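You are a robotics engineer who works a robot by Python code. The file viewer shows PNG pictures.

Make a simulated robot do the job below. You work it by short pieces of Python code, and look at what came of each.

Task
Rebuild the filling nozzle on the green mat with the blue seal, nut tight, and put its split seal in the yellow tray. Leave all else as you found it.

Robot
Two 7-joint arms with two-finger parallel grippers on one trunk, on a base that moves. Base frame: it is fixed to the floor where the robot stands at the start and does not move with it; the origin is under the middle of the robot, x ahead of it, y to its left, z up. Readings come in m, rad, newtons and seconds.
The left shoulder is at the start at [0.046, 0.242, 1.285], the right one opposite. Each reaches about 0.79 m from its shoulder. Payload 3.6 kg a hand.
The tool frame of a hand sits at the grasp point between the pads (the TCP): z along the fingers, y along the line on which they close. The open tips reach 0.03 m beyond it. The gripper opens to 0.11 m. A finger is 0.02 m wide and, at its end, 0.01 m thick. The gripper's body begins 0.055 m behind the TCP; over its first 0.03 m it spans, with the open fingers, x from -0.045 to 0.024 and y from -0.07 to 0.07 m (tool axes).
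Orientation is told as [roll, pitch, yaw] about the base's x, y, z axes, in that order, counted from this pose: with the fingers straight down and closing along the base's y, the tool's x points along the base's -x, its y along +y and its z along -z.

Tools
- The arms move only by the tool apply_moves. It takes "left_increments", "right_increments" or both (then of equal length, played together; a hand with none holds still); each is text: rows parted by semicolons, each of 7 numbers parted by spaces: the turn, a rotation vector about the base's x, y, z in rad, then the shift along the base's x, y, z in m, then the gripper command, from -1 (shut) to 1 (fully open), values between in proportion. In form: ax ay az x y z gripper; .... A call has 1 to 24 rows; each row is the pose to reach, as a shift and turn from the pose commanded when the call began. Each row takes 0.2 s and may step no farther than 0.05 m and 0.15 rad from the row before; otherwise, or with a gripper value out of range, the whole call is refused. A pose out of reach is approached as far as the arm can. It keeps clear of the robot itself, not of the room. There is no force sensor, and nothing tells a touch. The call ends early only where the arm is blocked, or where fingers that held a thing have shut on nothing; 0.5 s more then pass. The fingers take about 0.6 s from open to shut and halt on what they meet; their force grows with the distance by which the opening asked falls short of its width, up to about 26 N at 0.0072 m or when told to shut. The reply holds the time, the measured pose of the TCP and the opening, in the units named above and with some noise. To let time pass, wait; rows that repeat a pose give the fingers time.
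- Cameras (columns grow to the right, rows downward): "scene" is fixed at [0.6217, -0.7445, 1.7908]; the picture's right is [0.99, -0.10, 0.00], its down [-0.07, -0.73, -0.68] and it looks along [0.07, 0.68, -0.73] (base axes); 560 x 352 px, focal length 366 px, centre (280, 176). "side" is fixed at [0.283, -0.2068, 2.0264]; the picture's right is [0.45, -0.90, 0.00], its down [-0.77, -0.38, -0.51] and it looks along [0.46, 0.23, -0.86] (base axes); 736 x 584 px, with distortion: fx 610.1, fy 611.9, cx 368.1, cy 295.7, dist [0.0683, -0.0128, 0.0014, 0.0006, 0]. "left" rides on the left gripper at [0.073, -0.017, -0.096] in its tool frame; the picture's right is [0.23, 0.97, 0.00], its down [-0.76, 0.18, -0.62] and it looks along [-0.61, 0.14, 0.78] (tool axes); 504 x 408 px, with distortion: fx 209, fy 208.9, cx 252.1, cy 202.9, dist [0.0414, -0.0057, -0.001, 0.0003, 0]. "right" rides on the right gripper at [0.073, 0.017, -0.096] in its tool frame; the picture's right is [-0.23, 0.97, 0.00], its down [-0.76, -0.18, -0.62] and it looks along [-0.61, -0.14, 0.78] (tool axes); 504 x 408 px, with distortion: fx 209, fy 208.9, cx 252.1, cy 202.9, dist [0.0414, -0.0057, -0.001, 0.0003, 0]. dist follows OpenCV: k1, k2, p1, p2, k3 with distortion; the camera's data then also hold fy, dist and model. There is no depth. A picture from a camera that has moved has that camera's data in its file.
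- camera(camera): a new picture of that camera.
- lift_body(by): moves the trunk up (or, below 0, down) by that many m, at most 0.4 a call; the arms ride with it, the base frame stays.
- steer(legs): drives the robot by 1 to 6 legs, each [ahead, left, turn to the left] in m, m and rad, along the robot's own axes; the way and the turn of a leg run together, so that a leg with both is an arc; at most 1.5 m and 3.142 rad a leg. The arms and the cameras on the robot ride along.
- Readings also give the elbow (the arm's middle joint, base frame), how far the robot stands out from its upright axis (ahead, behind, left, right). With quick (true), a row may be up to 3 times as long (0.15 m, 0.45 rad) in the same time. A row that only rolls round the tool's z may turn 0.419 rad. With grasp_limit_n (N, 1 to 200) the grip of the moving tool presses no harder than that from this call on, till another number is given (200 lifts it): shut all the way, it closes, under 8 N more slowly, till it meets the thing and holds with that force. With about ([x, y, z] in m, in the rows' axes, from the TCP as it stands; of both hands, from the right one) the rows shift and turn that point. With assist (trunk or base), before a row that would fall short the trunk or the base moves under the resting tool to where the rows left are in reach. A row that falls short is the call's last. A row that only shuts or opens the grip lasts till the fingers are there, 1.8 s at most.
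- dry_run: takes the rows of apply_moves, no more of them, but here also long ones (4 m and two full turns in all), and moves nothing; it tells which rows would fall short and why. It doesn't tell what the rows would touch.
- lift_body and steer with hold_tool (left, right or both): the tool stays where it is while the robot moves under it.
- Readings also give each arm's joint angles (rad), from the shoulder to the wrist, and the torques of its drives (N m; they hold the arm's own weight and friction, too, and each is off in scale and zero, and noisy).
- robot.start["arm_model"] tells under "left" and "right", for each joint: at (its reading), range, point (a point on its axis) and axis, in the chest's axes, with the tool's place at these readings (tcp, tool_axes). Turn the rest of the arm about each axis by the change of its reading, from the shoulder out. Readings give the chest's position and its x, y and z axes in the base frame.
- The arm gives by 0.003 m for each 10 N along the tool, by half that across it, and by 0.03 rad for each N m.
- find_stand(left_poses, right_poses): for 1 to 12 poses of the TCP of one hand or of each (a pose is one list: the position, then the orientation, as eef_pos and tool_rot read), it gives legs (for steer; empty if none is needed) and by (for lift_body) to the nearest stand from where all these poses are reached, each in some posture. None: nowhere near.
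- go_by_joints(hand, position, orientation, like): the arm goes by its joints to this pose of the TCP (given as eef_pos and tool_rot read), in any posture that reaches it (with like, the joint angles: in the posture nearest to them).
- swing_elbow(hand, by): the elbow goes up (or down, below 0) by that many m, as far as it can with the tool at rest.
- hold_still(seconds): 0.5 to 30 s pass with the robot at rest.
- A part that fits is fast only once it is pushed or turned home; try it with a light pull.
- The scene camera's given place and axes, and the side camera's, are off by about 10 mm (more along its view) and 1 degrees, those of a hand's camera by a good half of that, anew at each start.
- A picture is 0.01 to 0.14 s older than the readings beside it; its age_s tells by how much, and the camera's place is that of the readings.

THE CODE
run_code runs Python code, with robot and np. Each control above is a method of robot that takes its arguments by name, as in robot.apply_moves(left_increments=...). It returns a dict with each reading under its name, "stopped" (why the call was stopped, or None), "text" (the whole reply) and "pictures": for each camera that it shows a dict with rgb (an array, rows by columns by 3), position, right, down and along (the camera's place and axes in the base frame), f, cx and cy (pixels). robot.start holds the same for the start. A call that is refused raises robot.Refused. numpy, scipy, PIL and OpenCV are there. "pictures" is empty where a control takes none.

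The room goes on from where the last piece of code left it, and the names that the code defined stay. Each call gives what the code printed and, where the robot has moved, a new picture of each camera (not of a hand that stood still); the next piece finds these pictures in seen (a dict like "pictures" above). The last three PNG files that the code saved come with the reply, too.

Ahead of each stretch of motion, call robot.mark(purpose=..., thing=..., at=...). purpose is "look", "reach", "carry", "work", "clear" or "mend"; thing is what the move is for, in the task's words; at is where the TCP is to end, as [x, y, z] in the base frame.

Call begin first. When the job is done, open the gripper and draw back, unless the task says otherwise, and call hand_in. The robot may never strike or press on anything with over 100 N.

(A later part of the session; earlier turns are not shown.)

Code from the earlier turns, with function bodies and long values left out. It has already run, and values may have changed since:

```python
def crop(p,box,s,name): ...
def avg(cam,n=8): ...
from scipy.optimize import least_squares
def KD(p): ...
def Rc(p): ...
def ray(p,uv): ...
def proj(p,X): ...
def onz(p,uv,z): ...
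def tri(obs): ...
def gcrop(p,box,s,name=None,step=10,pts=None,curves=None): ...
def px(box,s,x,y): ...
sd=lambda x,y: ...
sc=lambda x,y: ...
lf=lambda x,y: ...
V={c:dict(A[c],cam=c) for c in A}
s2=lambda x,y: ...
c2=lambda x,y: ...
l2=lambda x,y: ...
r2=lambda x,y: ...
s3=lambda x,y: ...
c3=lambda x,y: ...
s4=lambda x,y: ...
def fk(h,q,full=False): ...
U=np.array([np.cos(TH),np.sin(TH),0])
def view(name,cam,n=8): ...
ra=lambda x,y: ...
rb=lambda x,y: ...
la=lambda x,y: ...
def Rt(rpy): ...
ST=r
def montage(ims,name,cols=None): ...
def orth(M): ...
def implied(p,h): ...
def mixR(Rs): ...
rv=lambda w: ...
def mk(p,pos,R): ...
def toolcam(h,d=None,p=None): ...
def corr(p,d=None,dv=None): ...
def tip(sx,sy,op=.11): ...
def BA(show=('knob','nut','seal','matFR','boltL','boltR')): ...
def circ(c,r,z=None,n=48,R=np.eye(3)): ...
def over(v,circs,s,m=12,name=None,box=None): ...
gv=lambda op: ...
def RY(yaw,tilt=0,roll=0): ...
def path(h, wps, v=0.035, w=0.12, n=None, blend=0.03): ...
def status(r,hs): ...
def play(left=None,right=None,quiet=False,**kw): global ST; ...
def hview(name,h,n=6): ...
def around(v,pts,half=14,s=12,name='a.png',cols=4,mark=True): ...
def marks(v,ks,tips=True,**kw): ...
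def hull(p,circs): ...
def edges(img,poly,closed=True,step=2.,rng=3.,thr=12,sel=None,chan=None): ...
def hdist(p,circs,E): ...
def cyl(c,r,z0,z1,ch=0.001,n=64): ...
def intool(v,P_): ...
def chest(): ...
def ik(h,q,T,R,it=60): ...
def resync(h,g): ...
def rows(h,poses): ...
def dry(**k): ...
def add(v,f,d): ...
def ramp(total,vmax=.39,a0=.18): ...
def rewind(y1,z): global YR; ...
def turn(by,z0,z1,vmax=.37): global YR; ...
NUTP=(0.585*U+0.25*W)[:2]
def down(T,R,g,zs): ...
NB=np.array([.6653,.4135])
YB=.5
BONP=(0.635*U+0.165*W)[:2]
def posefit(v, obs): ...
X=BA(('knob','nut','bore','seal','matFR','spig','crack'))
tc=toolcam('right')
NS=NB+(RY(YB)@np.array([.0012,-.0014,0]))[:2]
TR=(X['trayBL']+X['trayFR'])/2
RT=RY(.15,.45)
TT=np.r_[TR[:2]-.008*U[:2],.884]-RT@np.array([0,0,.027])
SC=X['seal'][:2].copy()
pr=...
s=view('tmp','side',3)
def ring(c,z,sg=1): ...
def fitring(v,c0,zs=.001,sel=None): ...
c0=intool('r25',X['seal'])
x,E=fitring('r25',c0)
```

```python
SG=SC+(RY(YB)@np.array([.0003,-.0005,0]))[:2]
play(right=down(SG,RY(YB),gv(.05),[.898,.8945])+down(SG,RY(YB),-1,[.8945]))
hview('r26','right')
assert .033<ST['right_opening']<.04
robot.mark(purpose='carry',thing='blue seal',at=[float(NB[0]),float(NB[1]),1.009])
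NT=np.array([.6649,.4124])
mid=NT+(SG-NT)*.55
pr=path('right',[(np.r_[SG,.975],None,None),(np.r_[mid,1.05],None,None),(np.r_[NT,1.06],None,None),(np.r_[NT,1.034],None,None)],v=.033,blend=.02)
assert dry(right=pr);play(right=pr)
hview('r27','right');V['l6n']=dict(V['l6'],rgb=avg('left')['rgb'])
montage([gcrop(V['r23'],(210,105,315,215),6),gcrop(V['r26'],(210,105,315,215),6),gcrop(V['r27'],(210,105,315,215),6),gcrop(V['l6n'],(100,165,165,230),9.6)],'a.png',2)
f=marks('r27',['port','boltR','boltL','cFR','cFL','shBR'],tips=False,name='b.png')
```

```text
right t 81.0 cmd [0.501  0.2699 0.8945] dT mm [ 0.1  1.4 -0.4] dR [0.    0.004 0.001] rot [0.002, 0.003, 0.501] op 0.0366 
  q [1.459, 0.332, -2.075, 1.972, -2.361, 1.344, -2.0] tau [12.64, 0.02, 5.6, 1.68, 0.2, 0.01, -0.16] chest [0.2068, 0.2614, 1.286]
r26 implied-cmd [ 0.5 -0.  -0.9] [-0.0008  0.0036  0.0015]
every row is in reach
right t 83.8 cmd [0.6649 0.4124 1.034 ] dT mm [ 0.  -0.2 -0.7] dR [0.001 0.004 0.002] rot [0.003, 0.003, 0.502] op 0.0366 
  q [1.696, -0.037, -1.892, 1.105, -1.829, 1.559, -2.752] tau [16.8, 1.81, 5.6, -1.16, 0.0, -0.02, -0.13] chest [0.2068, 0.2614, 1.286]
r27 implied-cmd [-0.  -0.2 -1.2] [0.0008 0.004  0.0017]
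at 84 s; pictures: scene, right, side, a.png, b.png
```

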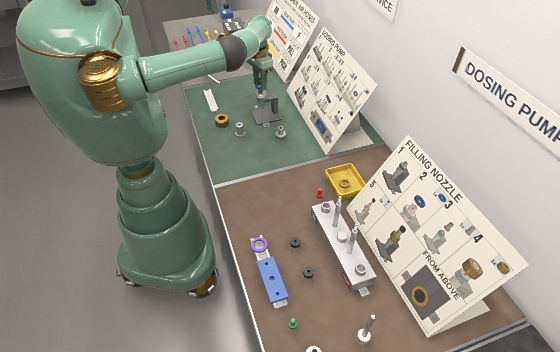

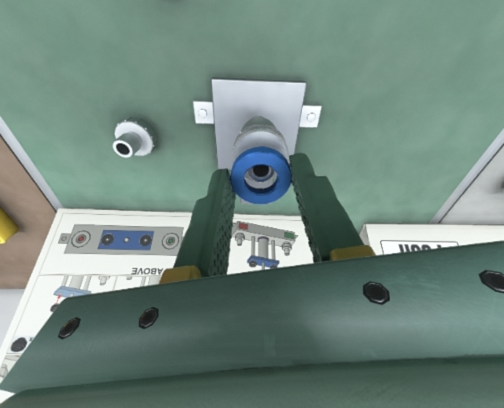

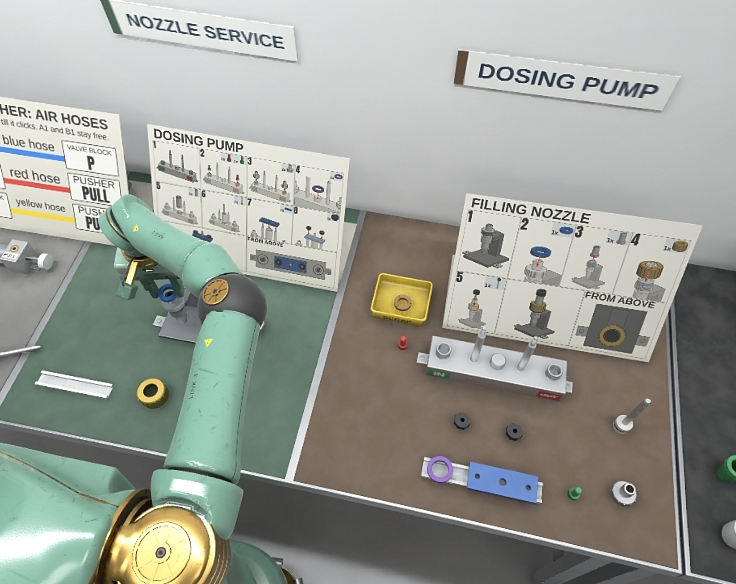

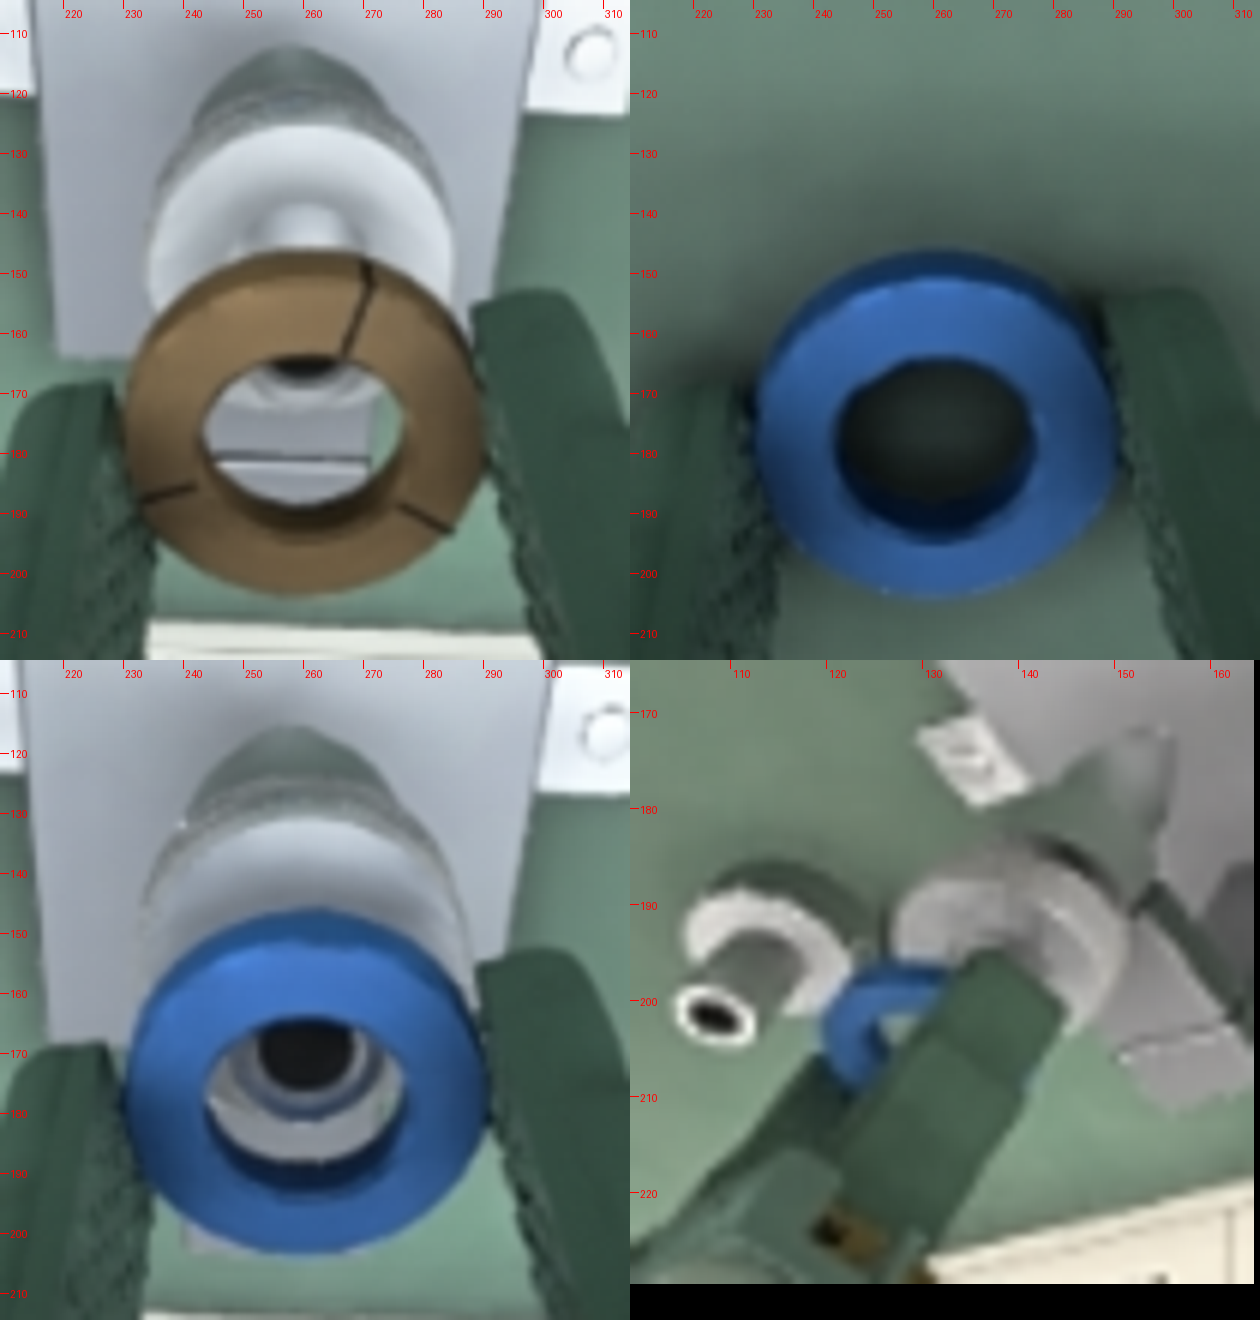

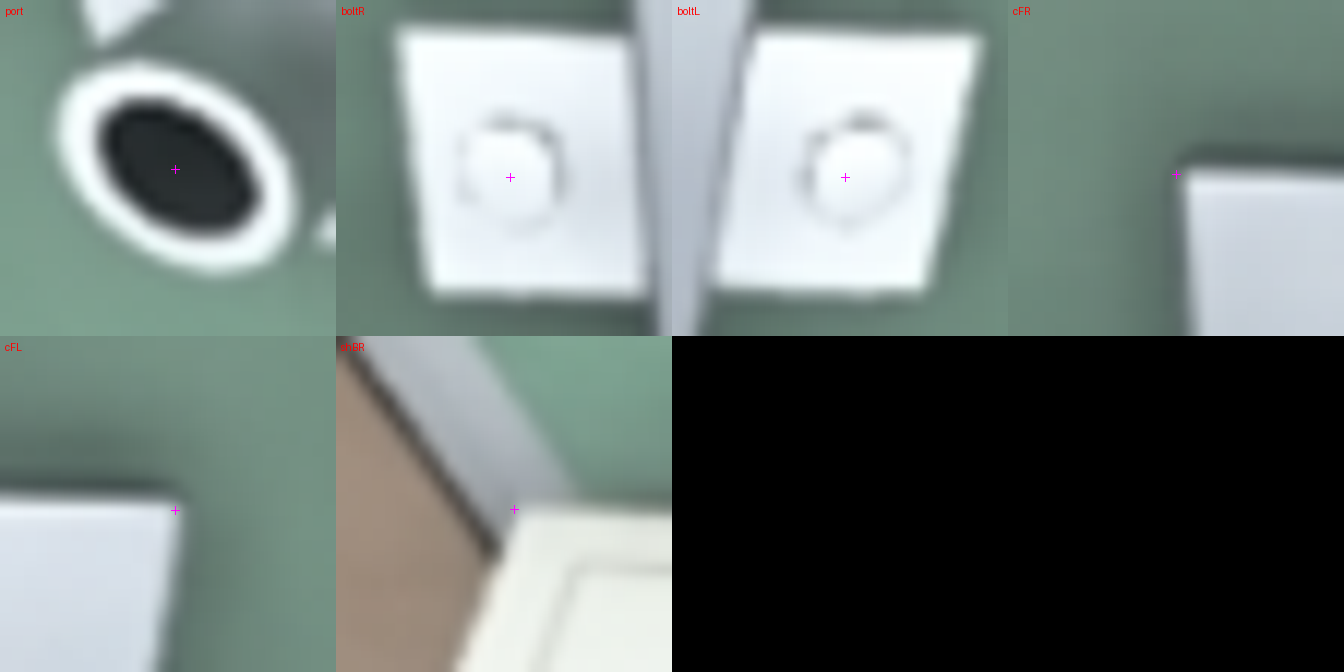

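```python
def fitcirc(v,c0,r,sel=None,rng=3,chan=None,thr=4,fitr=False):
    p=toolcam(V[v]['cam']);x=np.r_[c0[:2],r];z=c0[2]
    for rg in(rng,1.5):
        E=edges(V[v]['rgb'],hull(p,[circ(x,x[2],z,96)])[0],rng=rg,chan=chan,thr=thr,sel=sel,step=1)
        x=least_squares(lambda x:np.r_[hdist(p,[circ(x,x[2],z,96)],E),(x[2]-r)/(.002 if fitr else 1e-6)],x,x_scale=.001,loss='soft_l1',f_scale=.3).x
    print(v,'circle in tool',x*1000,z,'rms',np.std(hdist(p,[circ(x,x[2],z,96)],E)).round(2),len(E));return x,E
print(posefit('r27',{k:f(k,*xy) for k,xy in{'port':(179,168),'boltR':(510,175),'boltL':(859,174),'cFR':(1184,168),'cFL':(183,500),'shBR':(523,505)}.items()}))
ims=[]
for v,dz in[('r22',.0145),('r27',.0388)]:
    c=intool(v,X['spig']);print(c)
    c0=np.array([0,0,dz]);vc=proj(tc,c0)[0,1]
    x,E=fitcirc(v,c0,.0056,sel=lambda q:q[1]>vc-2,rng=2,fitr=True)
    x2,E2=fitcirc(v,[0,0,.0235],.019,sel=lambda q:q[1]>194,rng=2) if v=='r27' else (0,np.zeros((0,2)))
    ims.append(gcrop(V[v],(225,125,295,210),9,pts=np.vstack([E,E2])))
x,E=fitcirc('r27',[0,0,.0545],.0208,sel=lambda q:q[1]<150,rng=2,fitr=True)
x,E=fitcirc('r23',[0,0,.068],.0208,sel=lambda q:q[1]<155,rng=2,fitr=True)
montage(ims,'a.png')
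```

```text
[-0.0003 -0.0003 -0.0003  0.0006 -0.0004 -0.0001]
[-0.0006 -0.0002  0.0139]
r22 circle in tool [-0.8425 -0.0915  5.6963] 0.0145 rms 0.21 29
[-0.0012  0.0004  0.0377]
r27 circle in tool [-1.6121  0.216   5.5057] 0.0388 rms 0.24 31
r27 circle in tool [-0.2599  0.0139 19.    ] 0.0235 rms 0.13 52
r27 circle in tool [-2.4674 -0.5144 22.559 ] 0.0545 rms 0.72 52
r23 circle in tool [-1.4622  0.4698 19.9974] 0.068 rms 0.14 89
at 84 s; pictures: a.png
```

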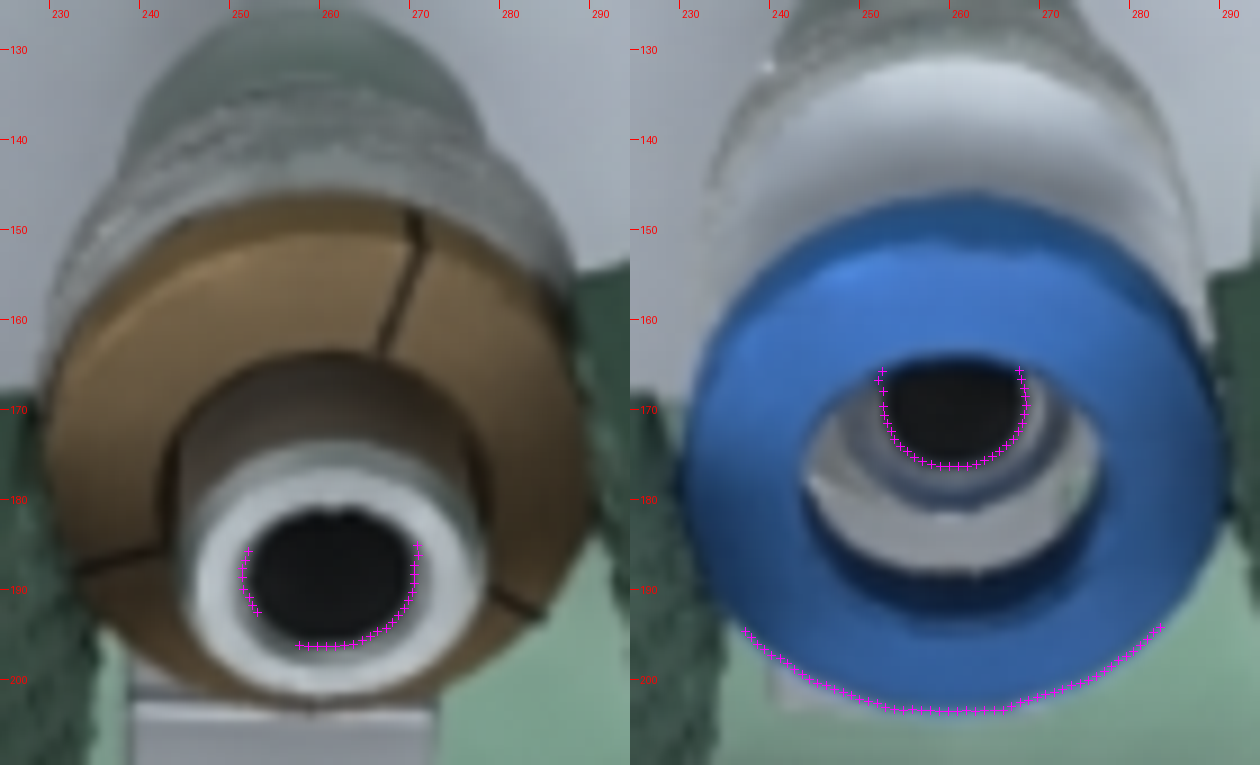

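```python
NT2=NT+(RY(YB)@np.array([-.0007,.0003,0]))[:2];print(NT2)
play(right=down(NT2,RY(YB),-1,[1.030,1.026,1.022,1.017,1.012,1.009,1.0075]))
hview('r28','right');V['l6o']=dict(V['l6'],rgb=avg('left')['rgb'])
montage([gcrop(V['r22'],(210,105,315,215),6),gcrop(V['r28'],(210,105,315,215),6),gcrop(V['l6o'],(100,165,165,230),9.6)],'a.png',3)
```

```text
[0.6654 0.413 ]
right t 85.5 cmd [0.6654 0.413  1.0075] dT mm [ 0.4 -1.2  0.7] dR [-0.     0.002  0.002] rot [0.001, 0.002, 0.502] op 0.0366 
  q [1.648, -0.054, -1.908, 1.065, -1.841, 1.524, -2.751] tau [14.59, 0.47, 4.94, -1.33, 0.08, -0.43, -0.15] chest [0.2054, 0.2607, 1.2871]
r28 implied-cmd [ 1.  -0.5  1.6] [-0.0018  0.0017  0.0002]
at 85 s; pictures: scene, right, side, a.png
```

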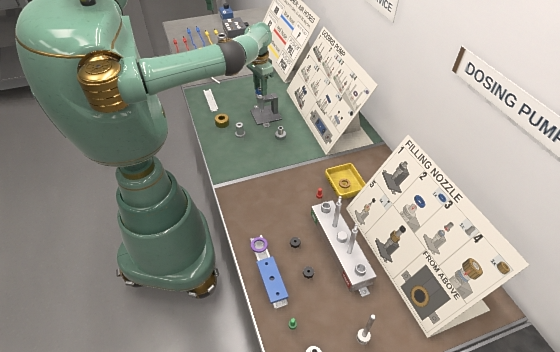

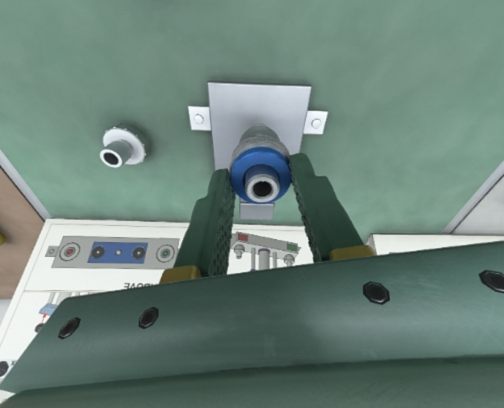

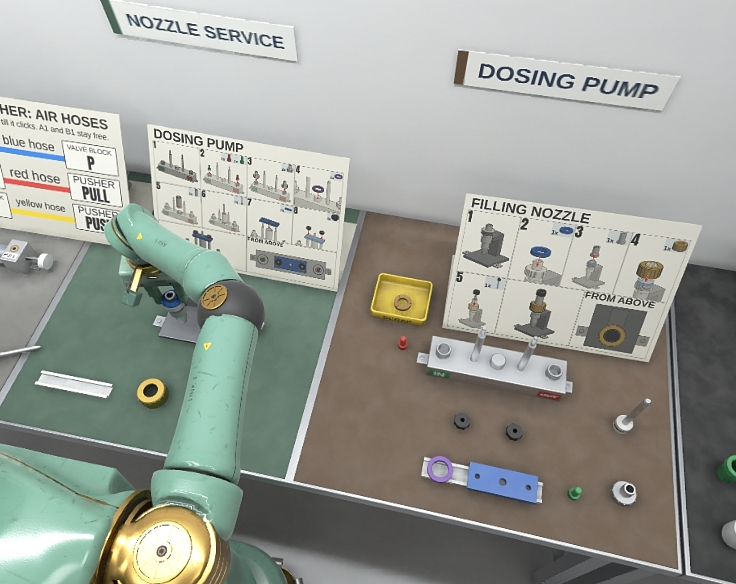

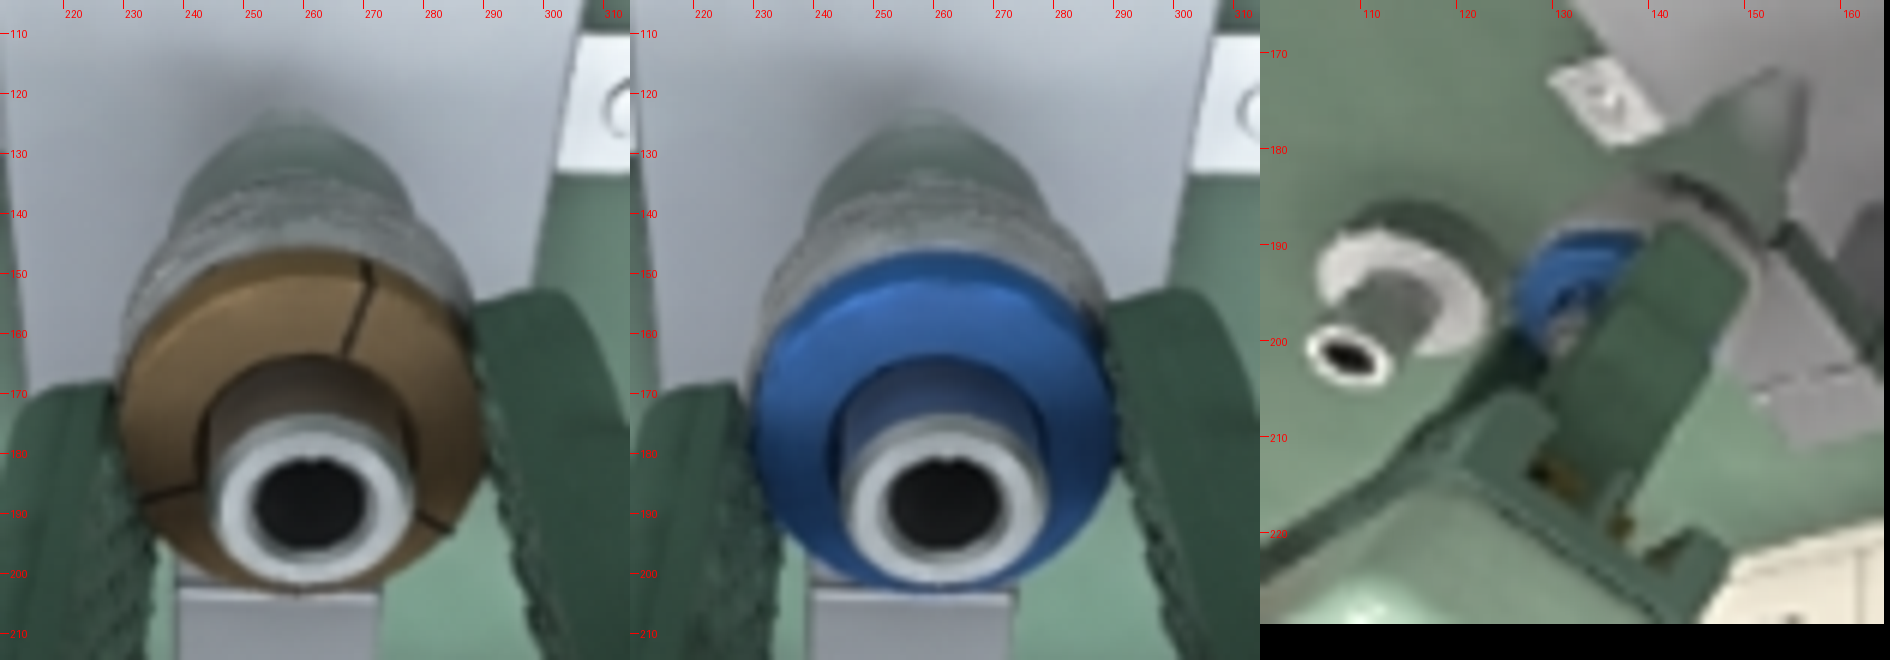

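```python
robot.mark(purpose='clear',thing='blue seal',at=[float(NT2[0]),float(NT2[1]),1.05])
play(right=[(np.r_[NT2,1.009],RY(YB),gv(.052))],quiet=True)
hview('r29','right')
robot.mark(purpose='reach',thing="filling nozzle's sleeve",at=[float(BONP[0]),float(BONP[1]),.9135])
mid=NT2+(BONP-NT2)*.75
pr=path('right',[(np.r_[NT2,1.058],None,None),(np.r_[mid,1.055],None,None),(np.r_[BONP,1.0],None,gv(.046)),(np.r_[BONP,.932],None,None)],v=.038,blend=.018)+down(BONP,RY(YB),gv(.042),[.918,.9135])
assert dry(right=pr);play(right=pr)
hview('r30','right');V['l6p']=dict(V['l6'],rgb=avg('left')['rgb'])
def borefit(v,dz):
    c0=np.array([0,0,dz]);return fitcirc(v,c0,.0052,rng=4,fitr=True,thr=8)
for v in('r17','r18','r19','r20','r30'): x,E=borefit(v,.0005)
montage([gcrop(V['r29'],(210,105,315,215),6),gcrop(V['r30'],(210,115,315,225),6,pts=E),gcrop(V['l6p'],(100,165,165,230),9.6)],'a.png',3)
```

```text
r29 implied-cmd [ 0.3 -0.2 -1. ] [-0.002   0.0044 -0.0012]
every row is in reach
right t 89.1 cmd [0.5785 0.3095 0.9135] dT mm [ 1.5  0.7 -0.5] dR [-0.002  0.001  0.001] rot [-0.001, 0.002, 0.501] op 0.0419 
  q [1.513, 0.26, -2.009, 1.672, -2.131, 1.326, -2.285] tau [14.47, 0.35, 6.04, 0.98, -0.01, 0.02, -0.1] chest [0.2078, 0.2619, 1.2872]
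r30 implied-cmd [ 2.4  0.3 -0.2] [-0.004   0.001  -0.0001]
r17 circle in tool [-0.2703 -0.1318  6.9538] 0.0005 rms 0.27 66
r18 circle in tool [-0.2335 -0.1346  6.9956] 0.0005 rms 0.25 69
r19 circle in tool [-0.2542 -0.088   6.9566] 0.0005 rms 0.32 68
r20 circle in tool [0.2013 0.6931 5.5341] 0.0005 rms 0.21 58
r30 circle in tool [2.2783 1.2132 5.5745] 0.0005 rms 0.46 59
at 89 s; pictures: scene, right, side, a.png
```

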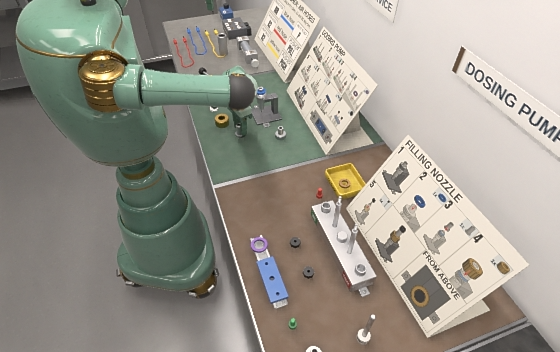

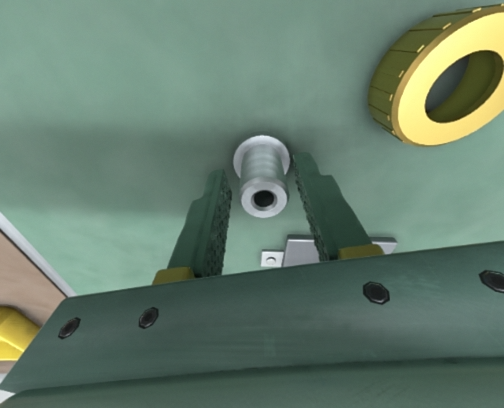

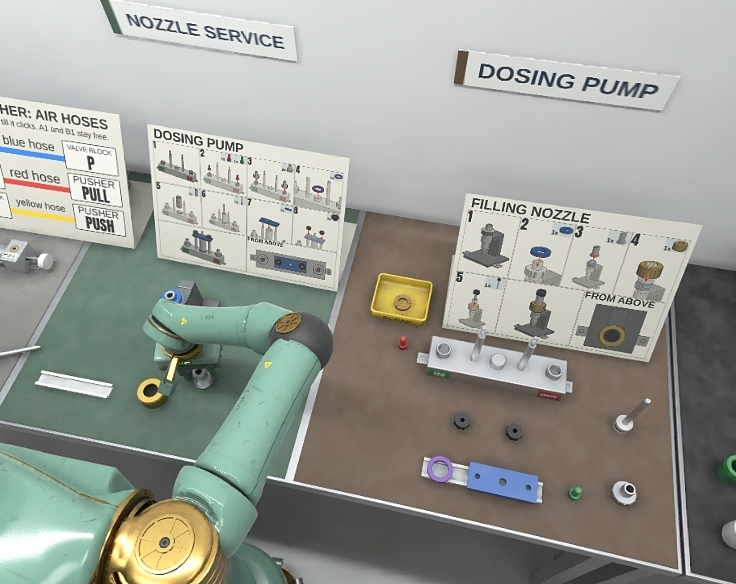

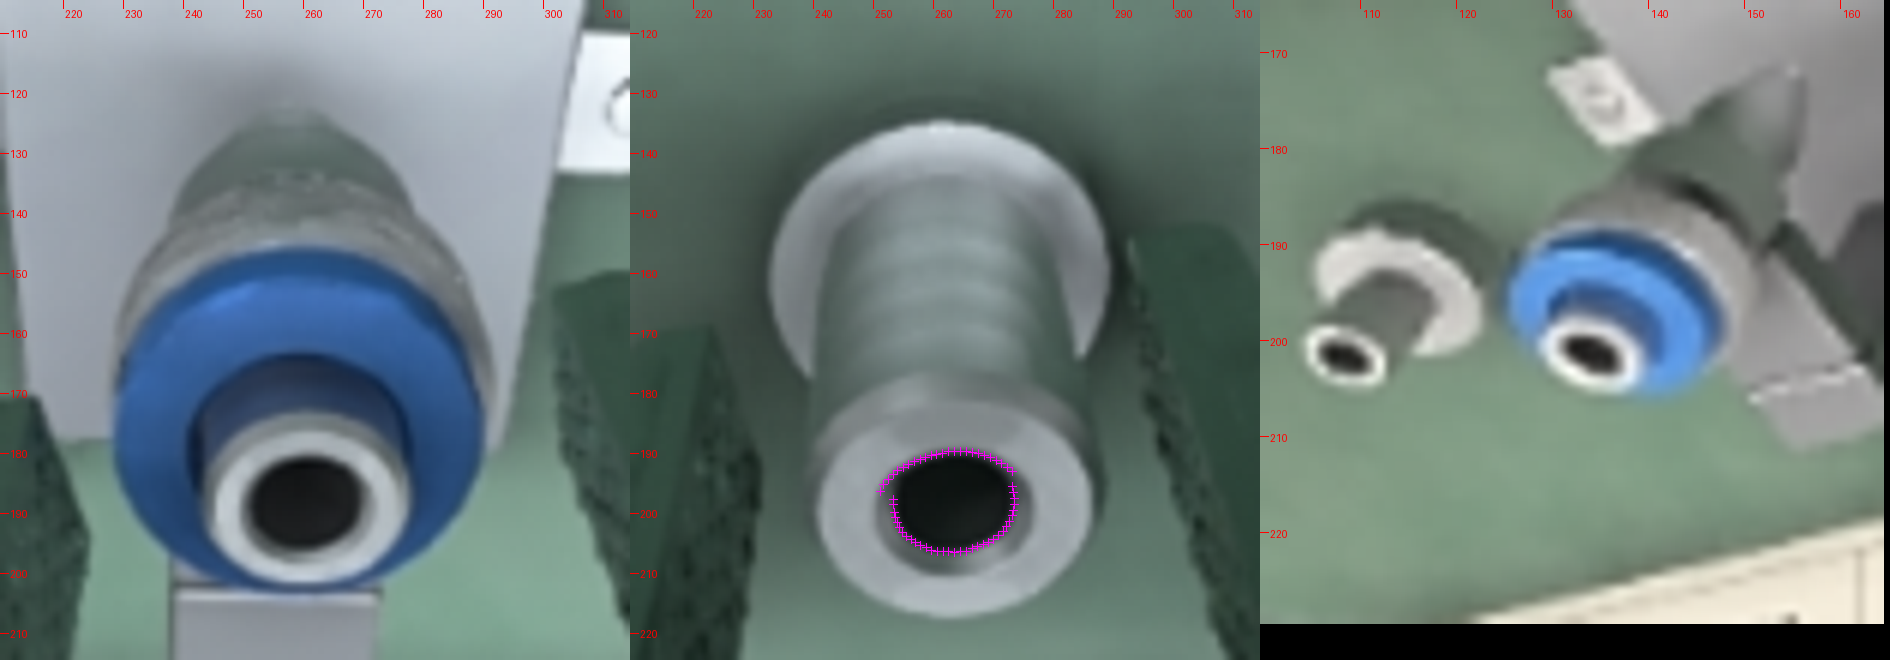

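```python
BG=BONP+(RY(YB)@np.array([.0013,.0011,0]))[:2]
play(right=[(np.r_[BG,.9135],RY(YB),gv(.036)),(np.r_[BG,.9135],RY(YB),-1)])
assert .024<ST['right_opening']<.029
robot.mark(purpose='carry',thing="filling nozzle's sleeve",at=[float(NT2[0]),float(NT2[1]),1.035])
NT3=np.array([.6652,.4129]);mid=NT3+(BG-NT3)*.7
pr=path('right',[(np.r_[BG,1.0],None,None),(np.r_[mid,1.075],None,None),(np.r_[NT3,1.08],None,None),(np.r_[NT3,1.054],None,None)],v=.033,blend=.018)
assert dry(right=pr);play(right=pr)
hview('r31','right');V['l6q']=dict(V['l6'],rgb=avg('left')['rgb'])
montage([gcrop(V['r17'],(210,105,315,225),5.5),gcrop(V['r18'],(210,105,315,225),5.5),gcrop(V['r31'],(210,105,315,225),5.5),gcrop(V['l6q'],(100,165,165,230),8.8)],'a.png',2)
f=marks('r31',['port','boltR','boltL','cFR','cFL','shBR'],tips=False,name='b.png')
```

```text
right t 90.1 cmd [0.5768 0.3098 0.9135] dT mm [ 1.3 -0.  -0.1] dR [-0.     0.002  0.002] rot [0.001, 0.002, 0.502] op 0.0262 
  q [1.513, 0.264, -2.009, 1.684, -2.136, 1.325, -2.276] tau [15.08, 0.24, 6.84, 0.48, 0.1, 0.0, -0.14] chest [0.208, 0.2619, 1.2871]
every row is in reach
right t 92.6 cmd [0.6652 0.4129 1.054 ] dT mm [ 1.   1.1 -0.3] dR [0.    0.001 0.002] rot [0.001, 0.001, 0.502] op 0.0262 
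  q [1.738, -0.037, -1.874, 1.108, -1.819, 1.6, -2.77] tau [17.85, 1.96, 6.4, -1.29, 0.05, -0.01, -0.09] chest [0.2072, 0.2611, 1.2855]
r31 implied-cmd [1.7 1.  0.5] [0.0006 0.0009 0.0016]
at 93 s; pictures: scene, right, side, a.png, b.png
```

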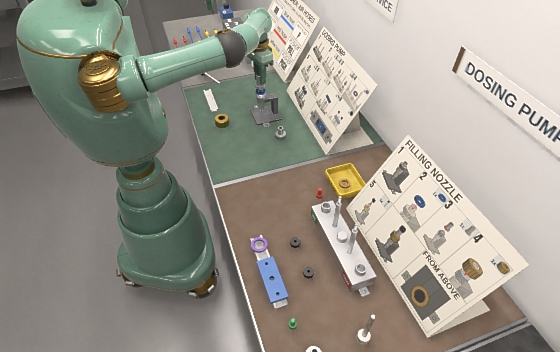

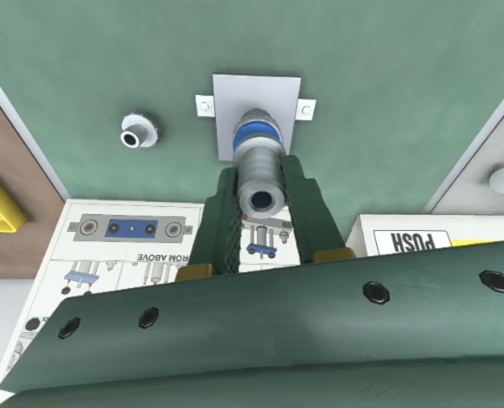

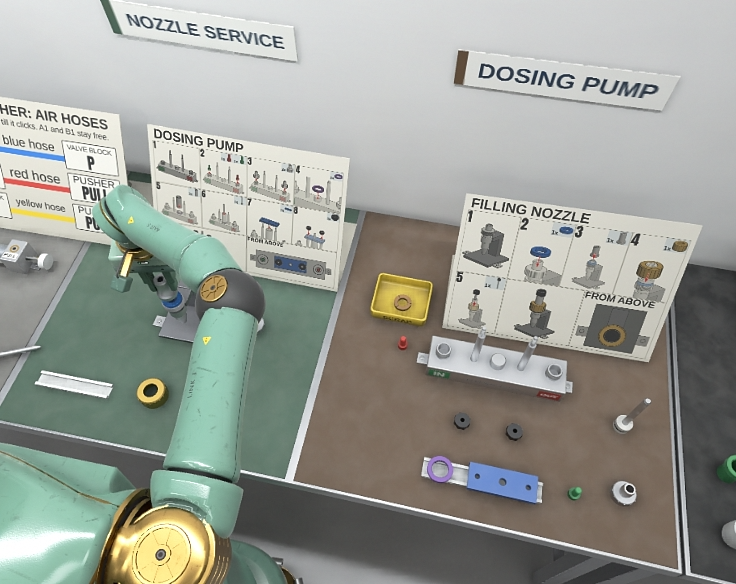

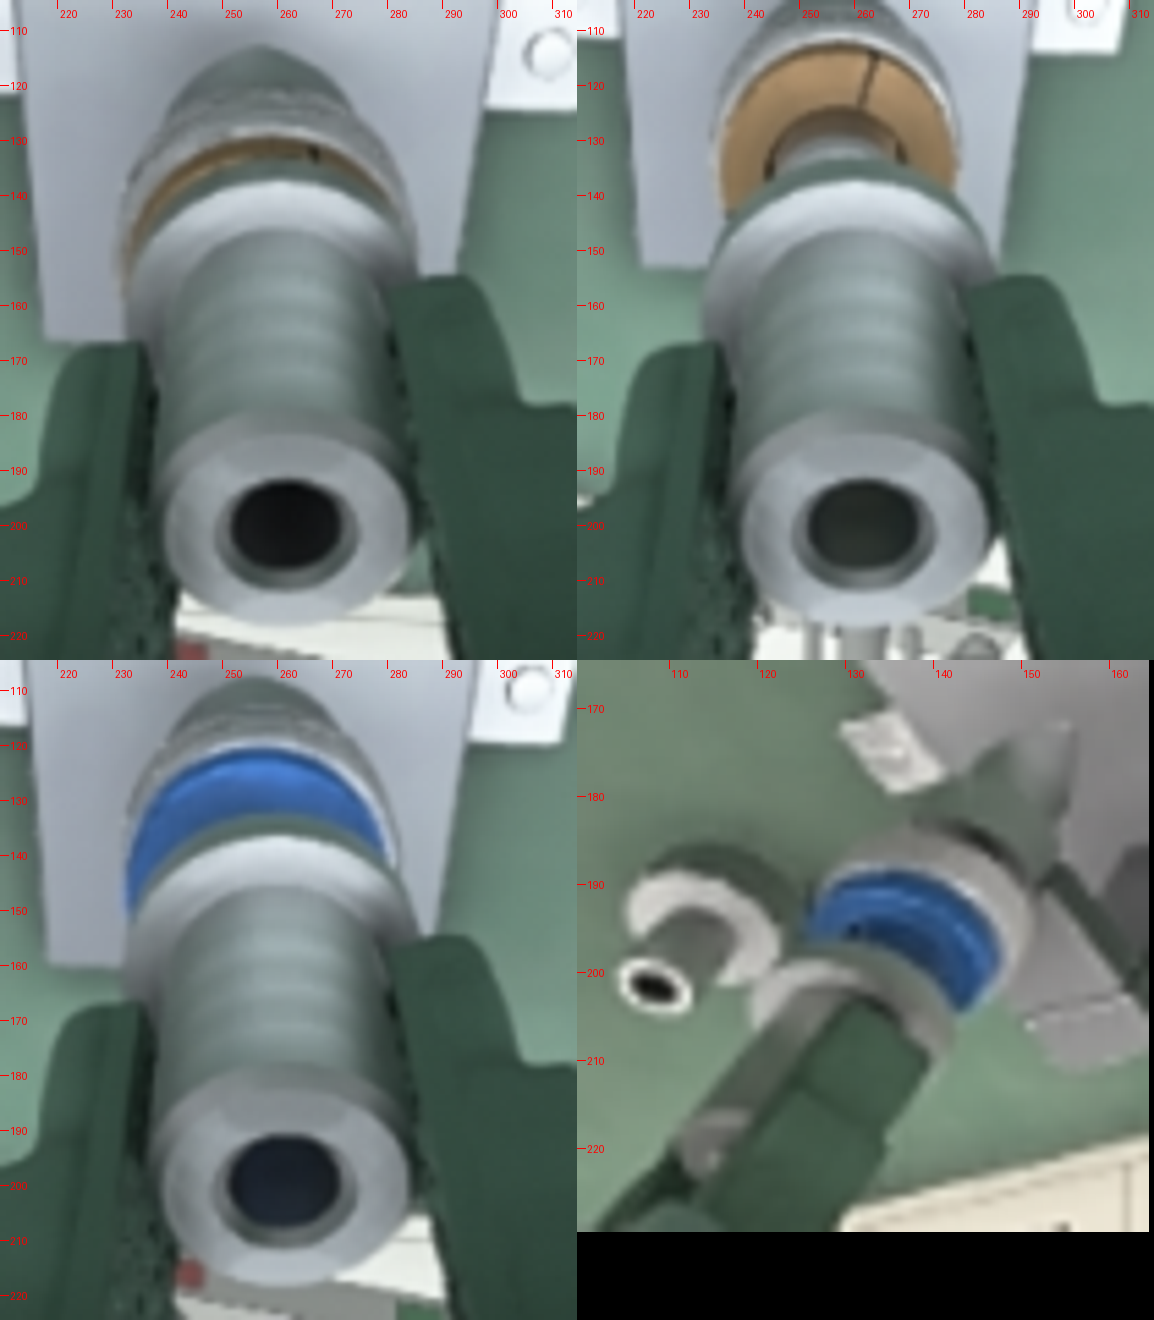

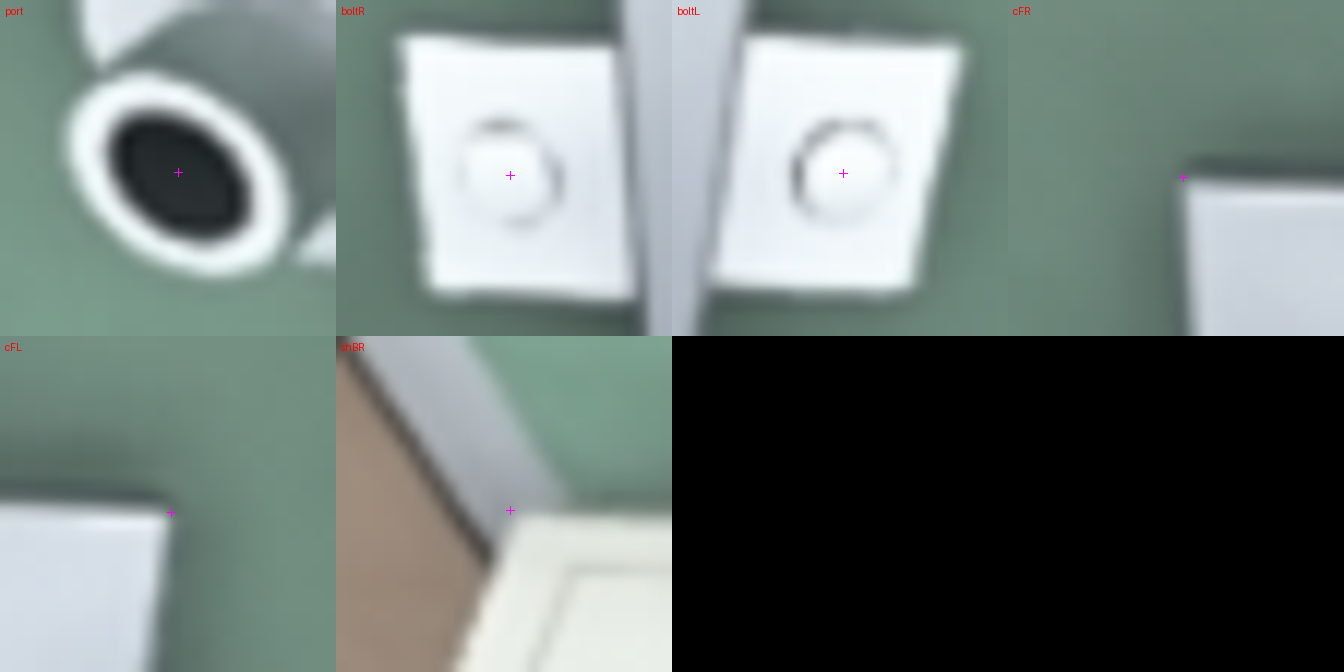

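```python
print(posefit('r31',{k:f(k,*xy) for k,xy in{'port':(179,175),'boltR':(509,175),'boltL':(845,174),'cFR':(1181,178),'cFL':(170,510),'shBR':(519,513)}.items()}))
c=intool('r31',X['spig']);print(c)
d=c[:2]-[.0003,-.00015]; assert np.abs(d).max()<.002
NT4=NT3+(RY(YB)@np.r_[d,0])[:2];print(NT4)
play(right=down(NT4,RY(YB),-1,[1.050,1.046,1.042,1.038,1.0355,1.034]))
hview('r32','right');V['l6r']=dict(V['l6'],rgb=avg('left')['rgb'])
montage([gcrop(V['r17'],(210,105,315,225),5.5),gcrop(V['r32'],(210,105,315,225),5.5),gcrop(V['l6r'],(100,165,165,230),8.8)],'a.png',3)
```

```text
[-0.0001 -0.0001 -0.0006 -0.0001  0.      0.0001]
[ 0.0009 -0.001   0.059 ]
[0.6651 0.4119]
right t 94.1 cmd [0.6651 0.4119 1.034 ] dT mm [0.5 1.  1. ] dR [-0.001  0.     0.002] rot [-0.001, 0.001, 0.502] op 0.0262 
  q [1.703, -0.04, -1.888, 1.1, -1.831, 1.571, -2.758] tau [16.73, 0.77, 5.61, -0.39, 0.33, 0.07, -0.11] chest [0.2071, 0.2611, 1.2856]
r32 implied-cmd [0.7 0.6 2.1] [-0.0025 -0.0003  0.0009]
at 94 s; pictures: scene, right, side, a.png
```

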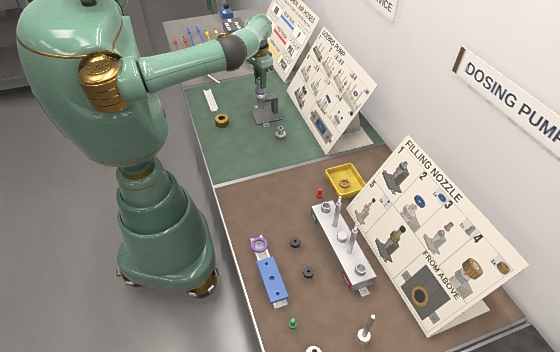

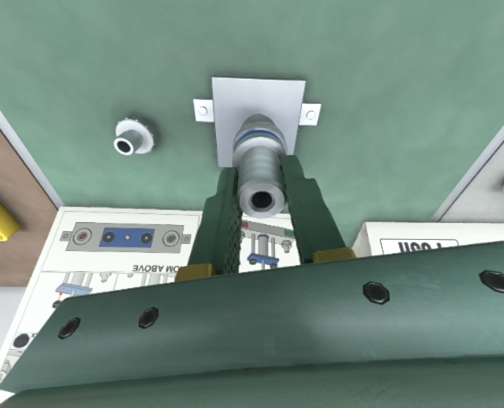

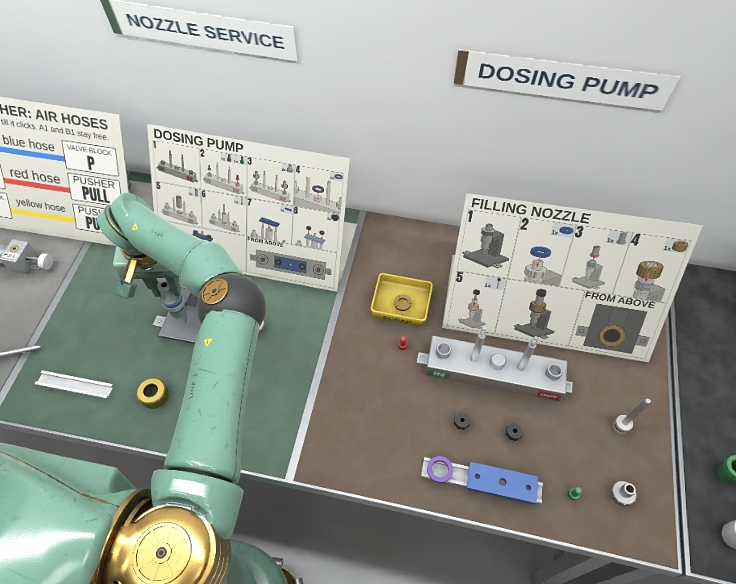

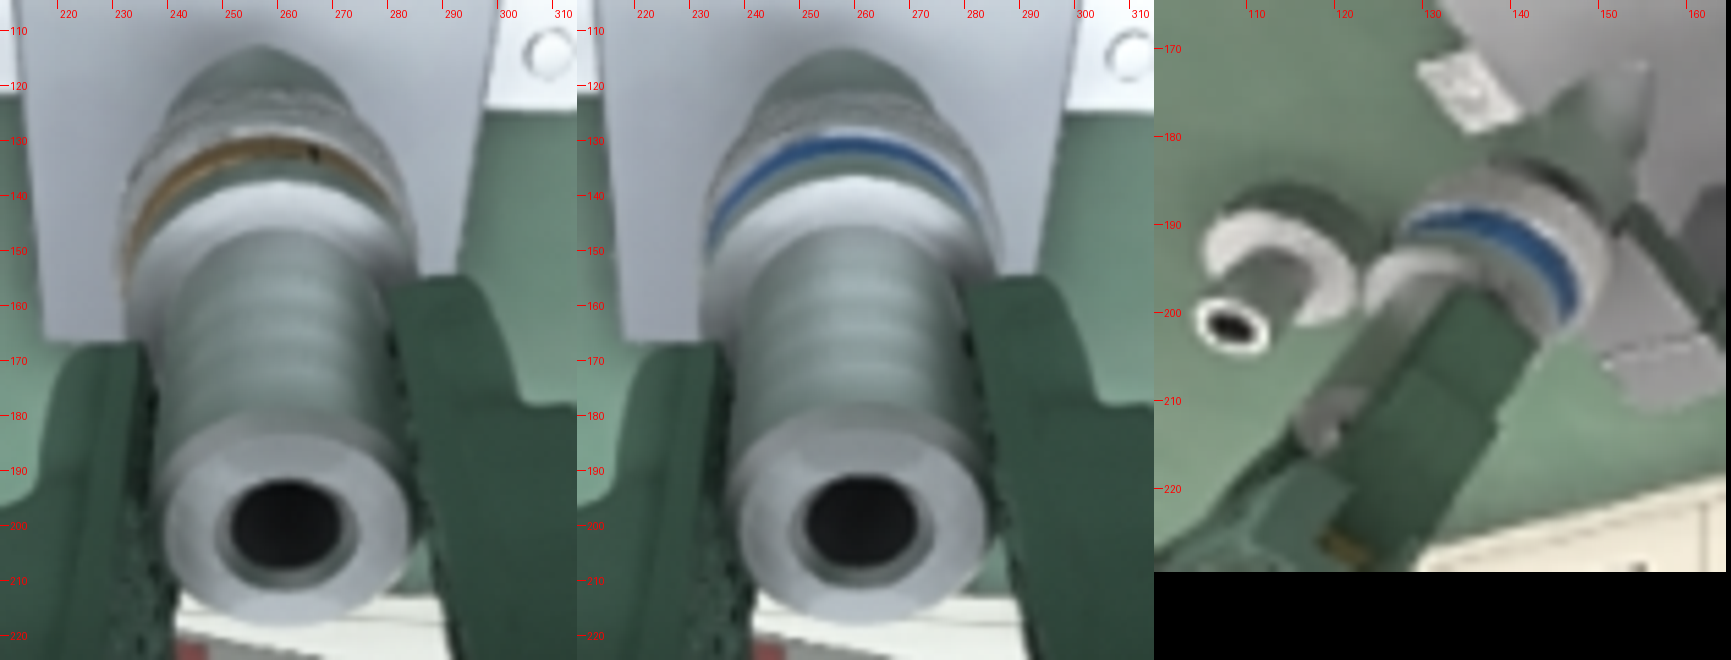

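```python
robot.mark(purpose='clear',thing="filling nozzle's sleeve",at=[float(NT4[0]),float(NT4[1]),1.09])
play(right=[(np.r_[NT4,1.035],RY(YB),gv(.045))],quiet=True)
hview('r33','right')
robot.mark(purpose='reach',thing='nut',at=[float(NUTP[0]),float(NUTP[1]),.8975])
NP2=NUTP+[-.0008,-.0007]
mid=NT4+(NP2-NT4)*.65
pr=path('right',[(np.r_[NT4,1.094],None,None),(np.r_[mid,1.085],RY(.6),gv(.065)),(np.r_[NP2,.995],RY(.7),gv(.075)),(np.r_[NP2,.917],None,None)],v=.04,blend=.018)+down(NP2,RY(.7),gv(.07),[.902,.8975])
assert dry(right=pr);play(right=pr)
hview('r34','right');V['l6s']=dict(V['l6'],rgb=avg('left')['rgb'])
def nutfit(v): return fitcirc(v,[0,0,.005],.014,rng=4,thr=8,sel=lambda q:q[1]>188,fitr=False)
for v in('r14','r15','r34'): x,E=nutfit(v)
montage([gcrop(V['r33'],(210,105,315,225),5.5),gcrop(V['r34'],(200,115,325,240),5.3,pts=E),gcrop(V['l6i'],(100,165,165,230),9),gcrop(V['l6s'],(100,165,165,230),9)],'a.png',2)
```

```text
r33 implied-cmd [-0.  -0.4  1.9] [-0.0027  0.0011  0.0009]
every row is in reach
right t 97.4 cmd [0.5092 0.3797 0.8975] dT mm [-0.1  0.5  0.4] dR [-0.002  0.007 -0.005] rot [0.003, 0.006, 0.695] op 0.0705 
  q [1.468, 0.007, -2.026, 1.606, -2.149, 1.328, -2.283] tau [13.84, -0.01, 6.28, 1.01, -0.04, -0.03, -0.13] chest [0.2072, 0.2629, 1.2863]
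r34 implied-cmd [-0.1  0.5  1.3] [-0.0011  0.0066 -0.0034]
r14 circle in tool [-1.2277 -0.2184 14.    ] 0.005 rms 0.3 90
r15 circle in tool [-1.1516 -0.1605 14.    ] 0.005 rms 0.21 90
r34 circle in tool [-0.7012  0.4354 14.    ] 0.005 rms 0.11 89
at 97 s; pictures: scene, right, side, a.png
```

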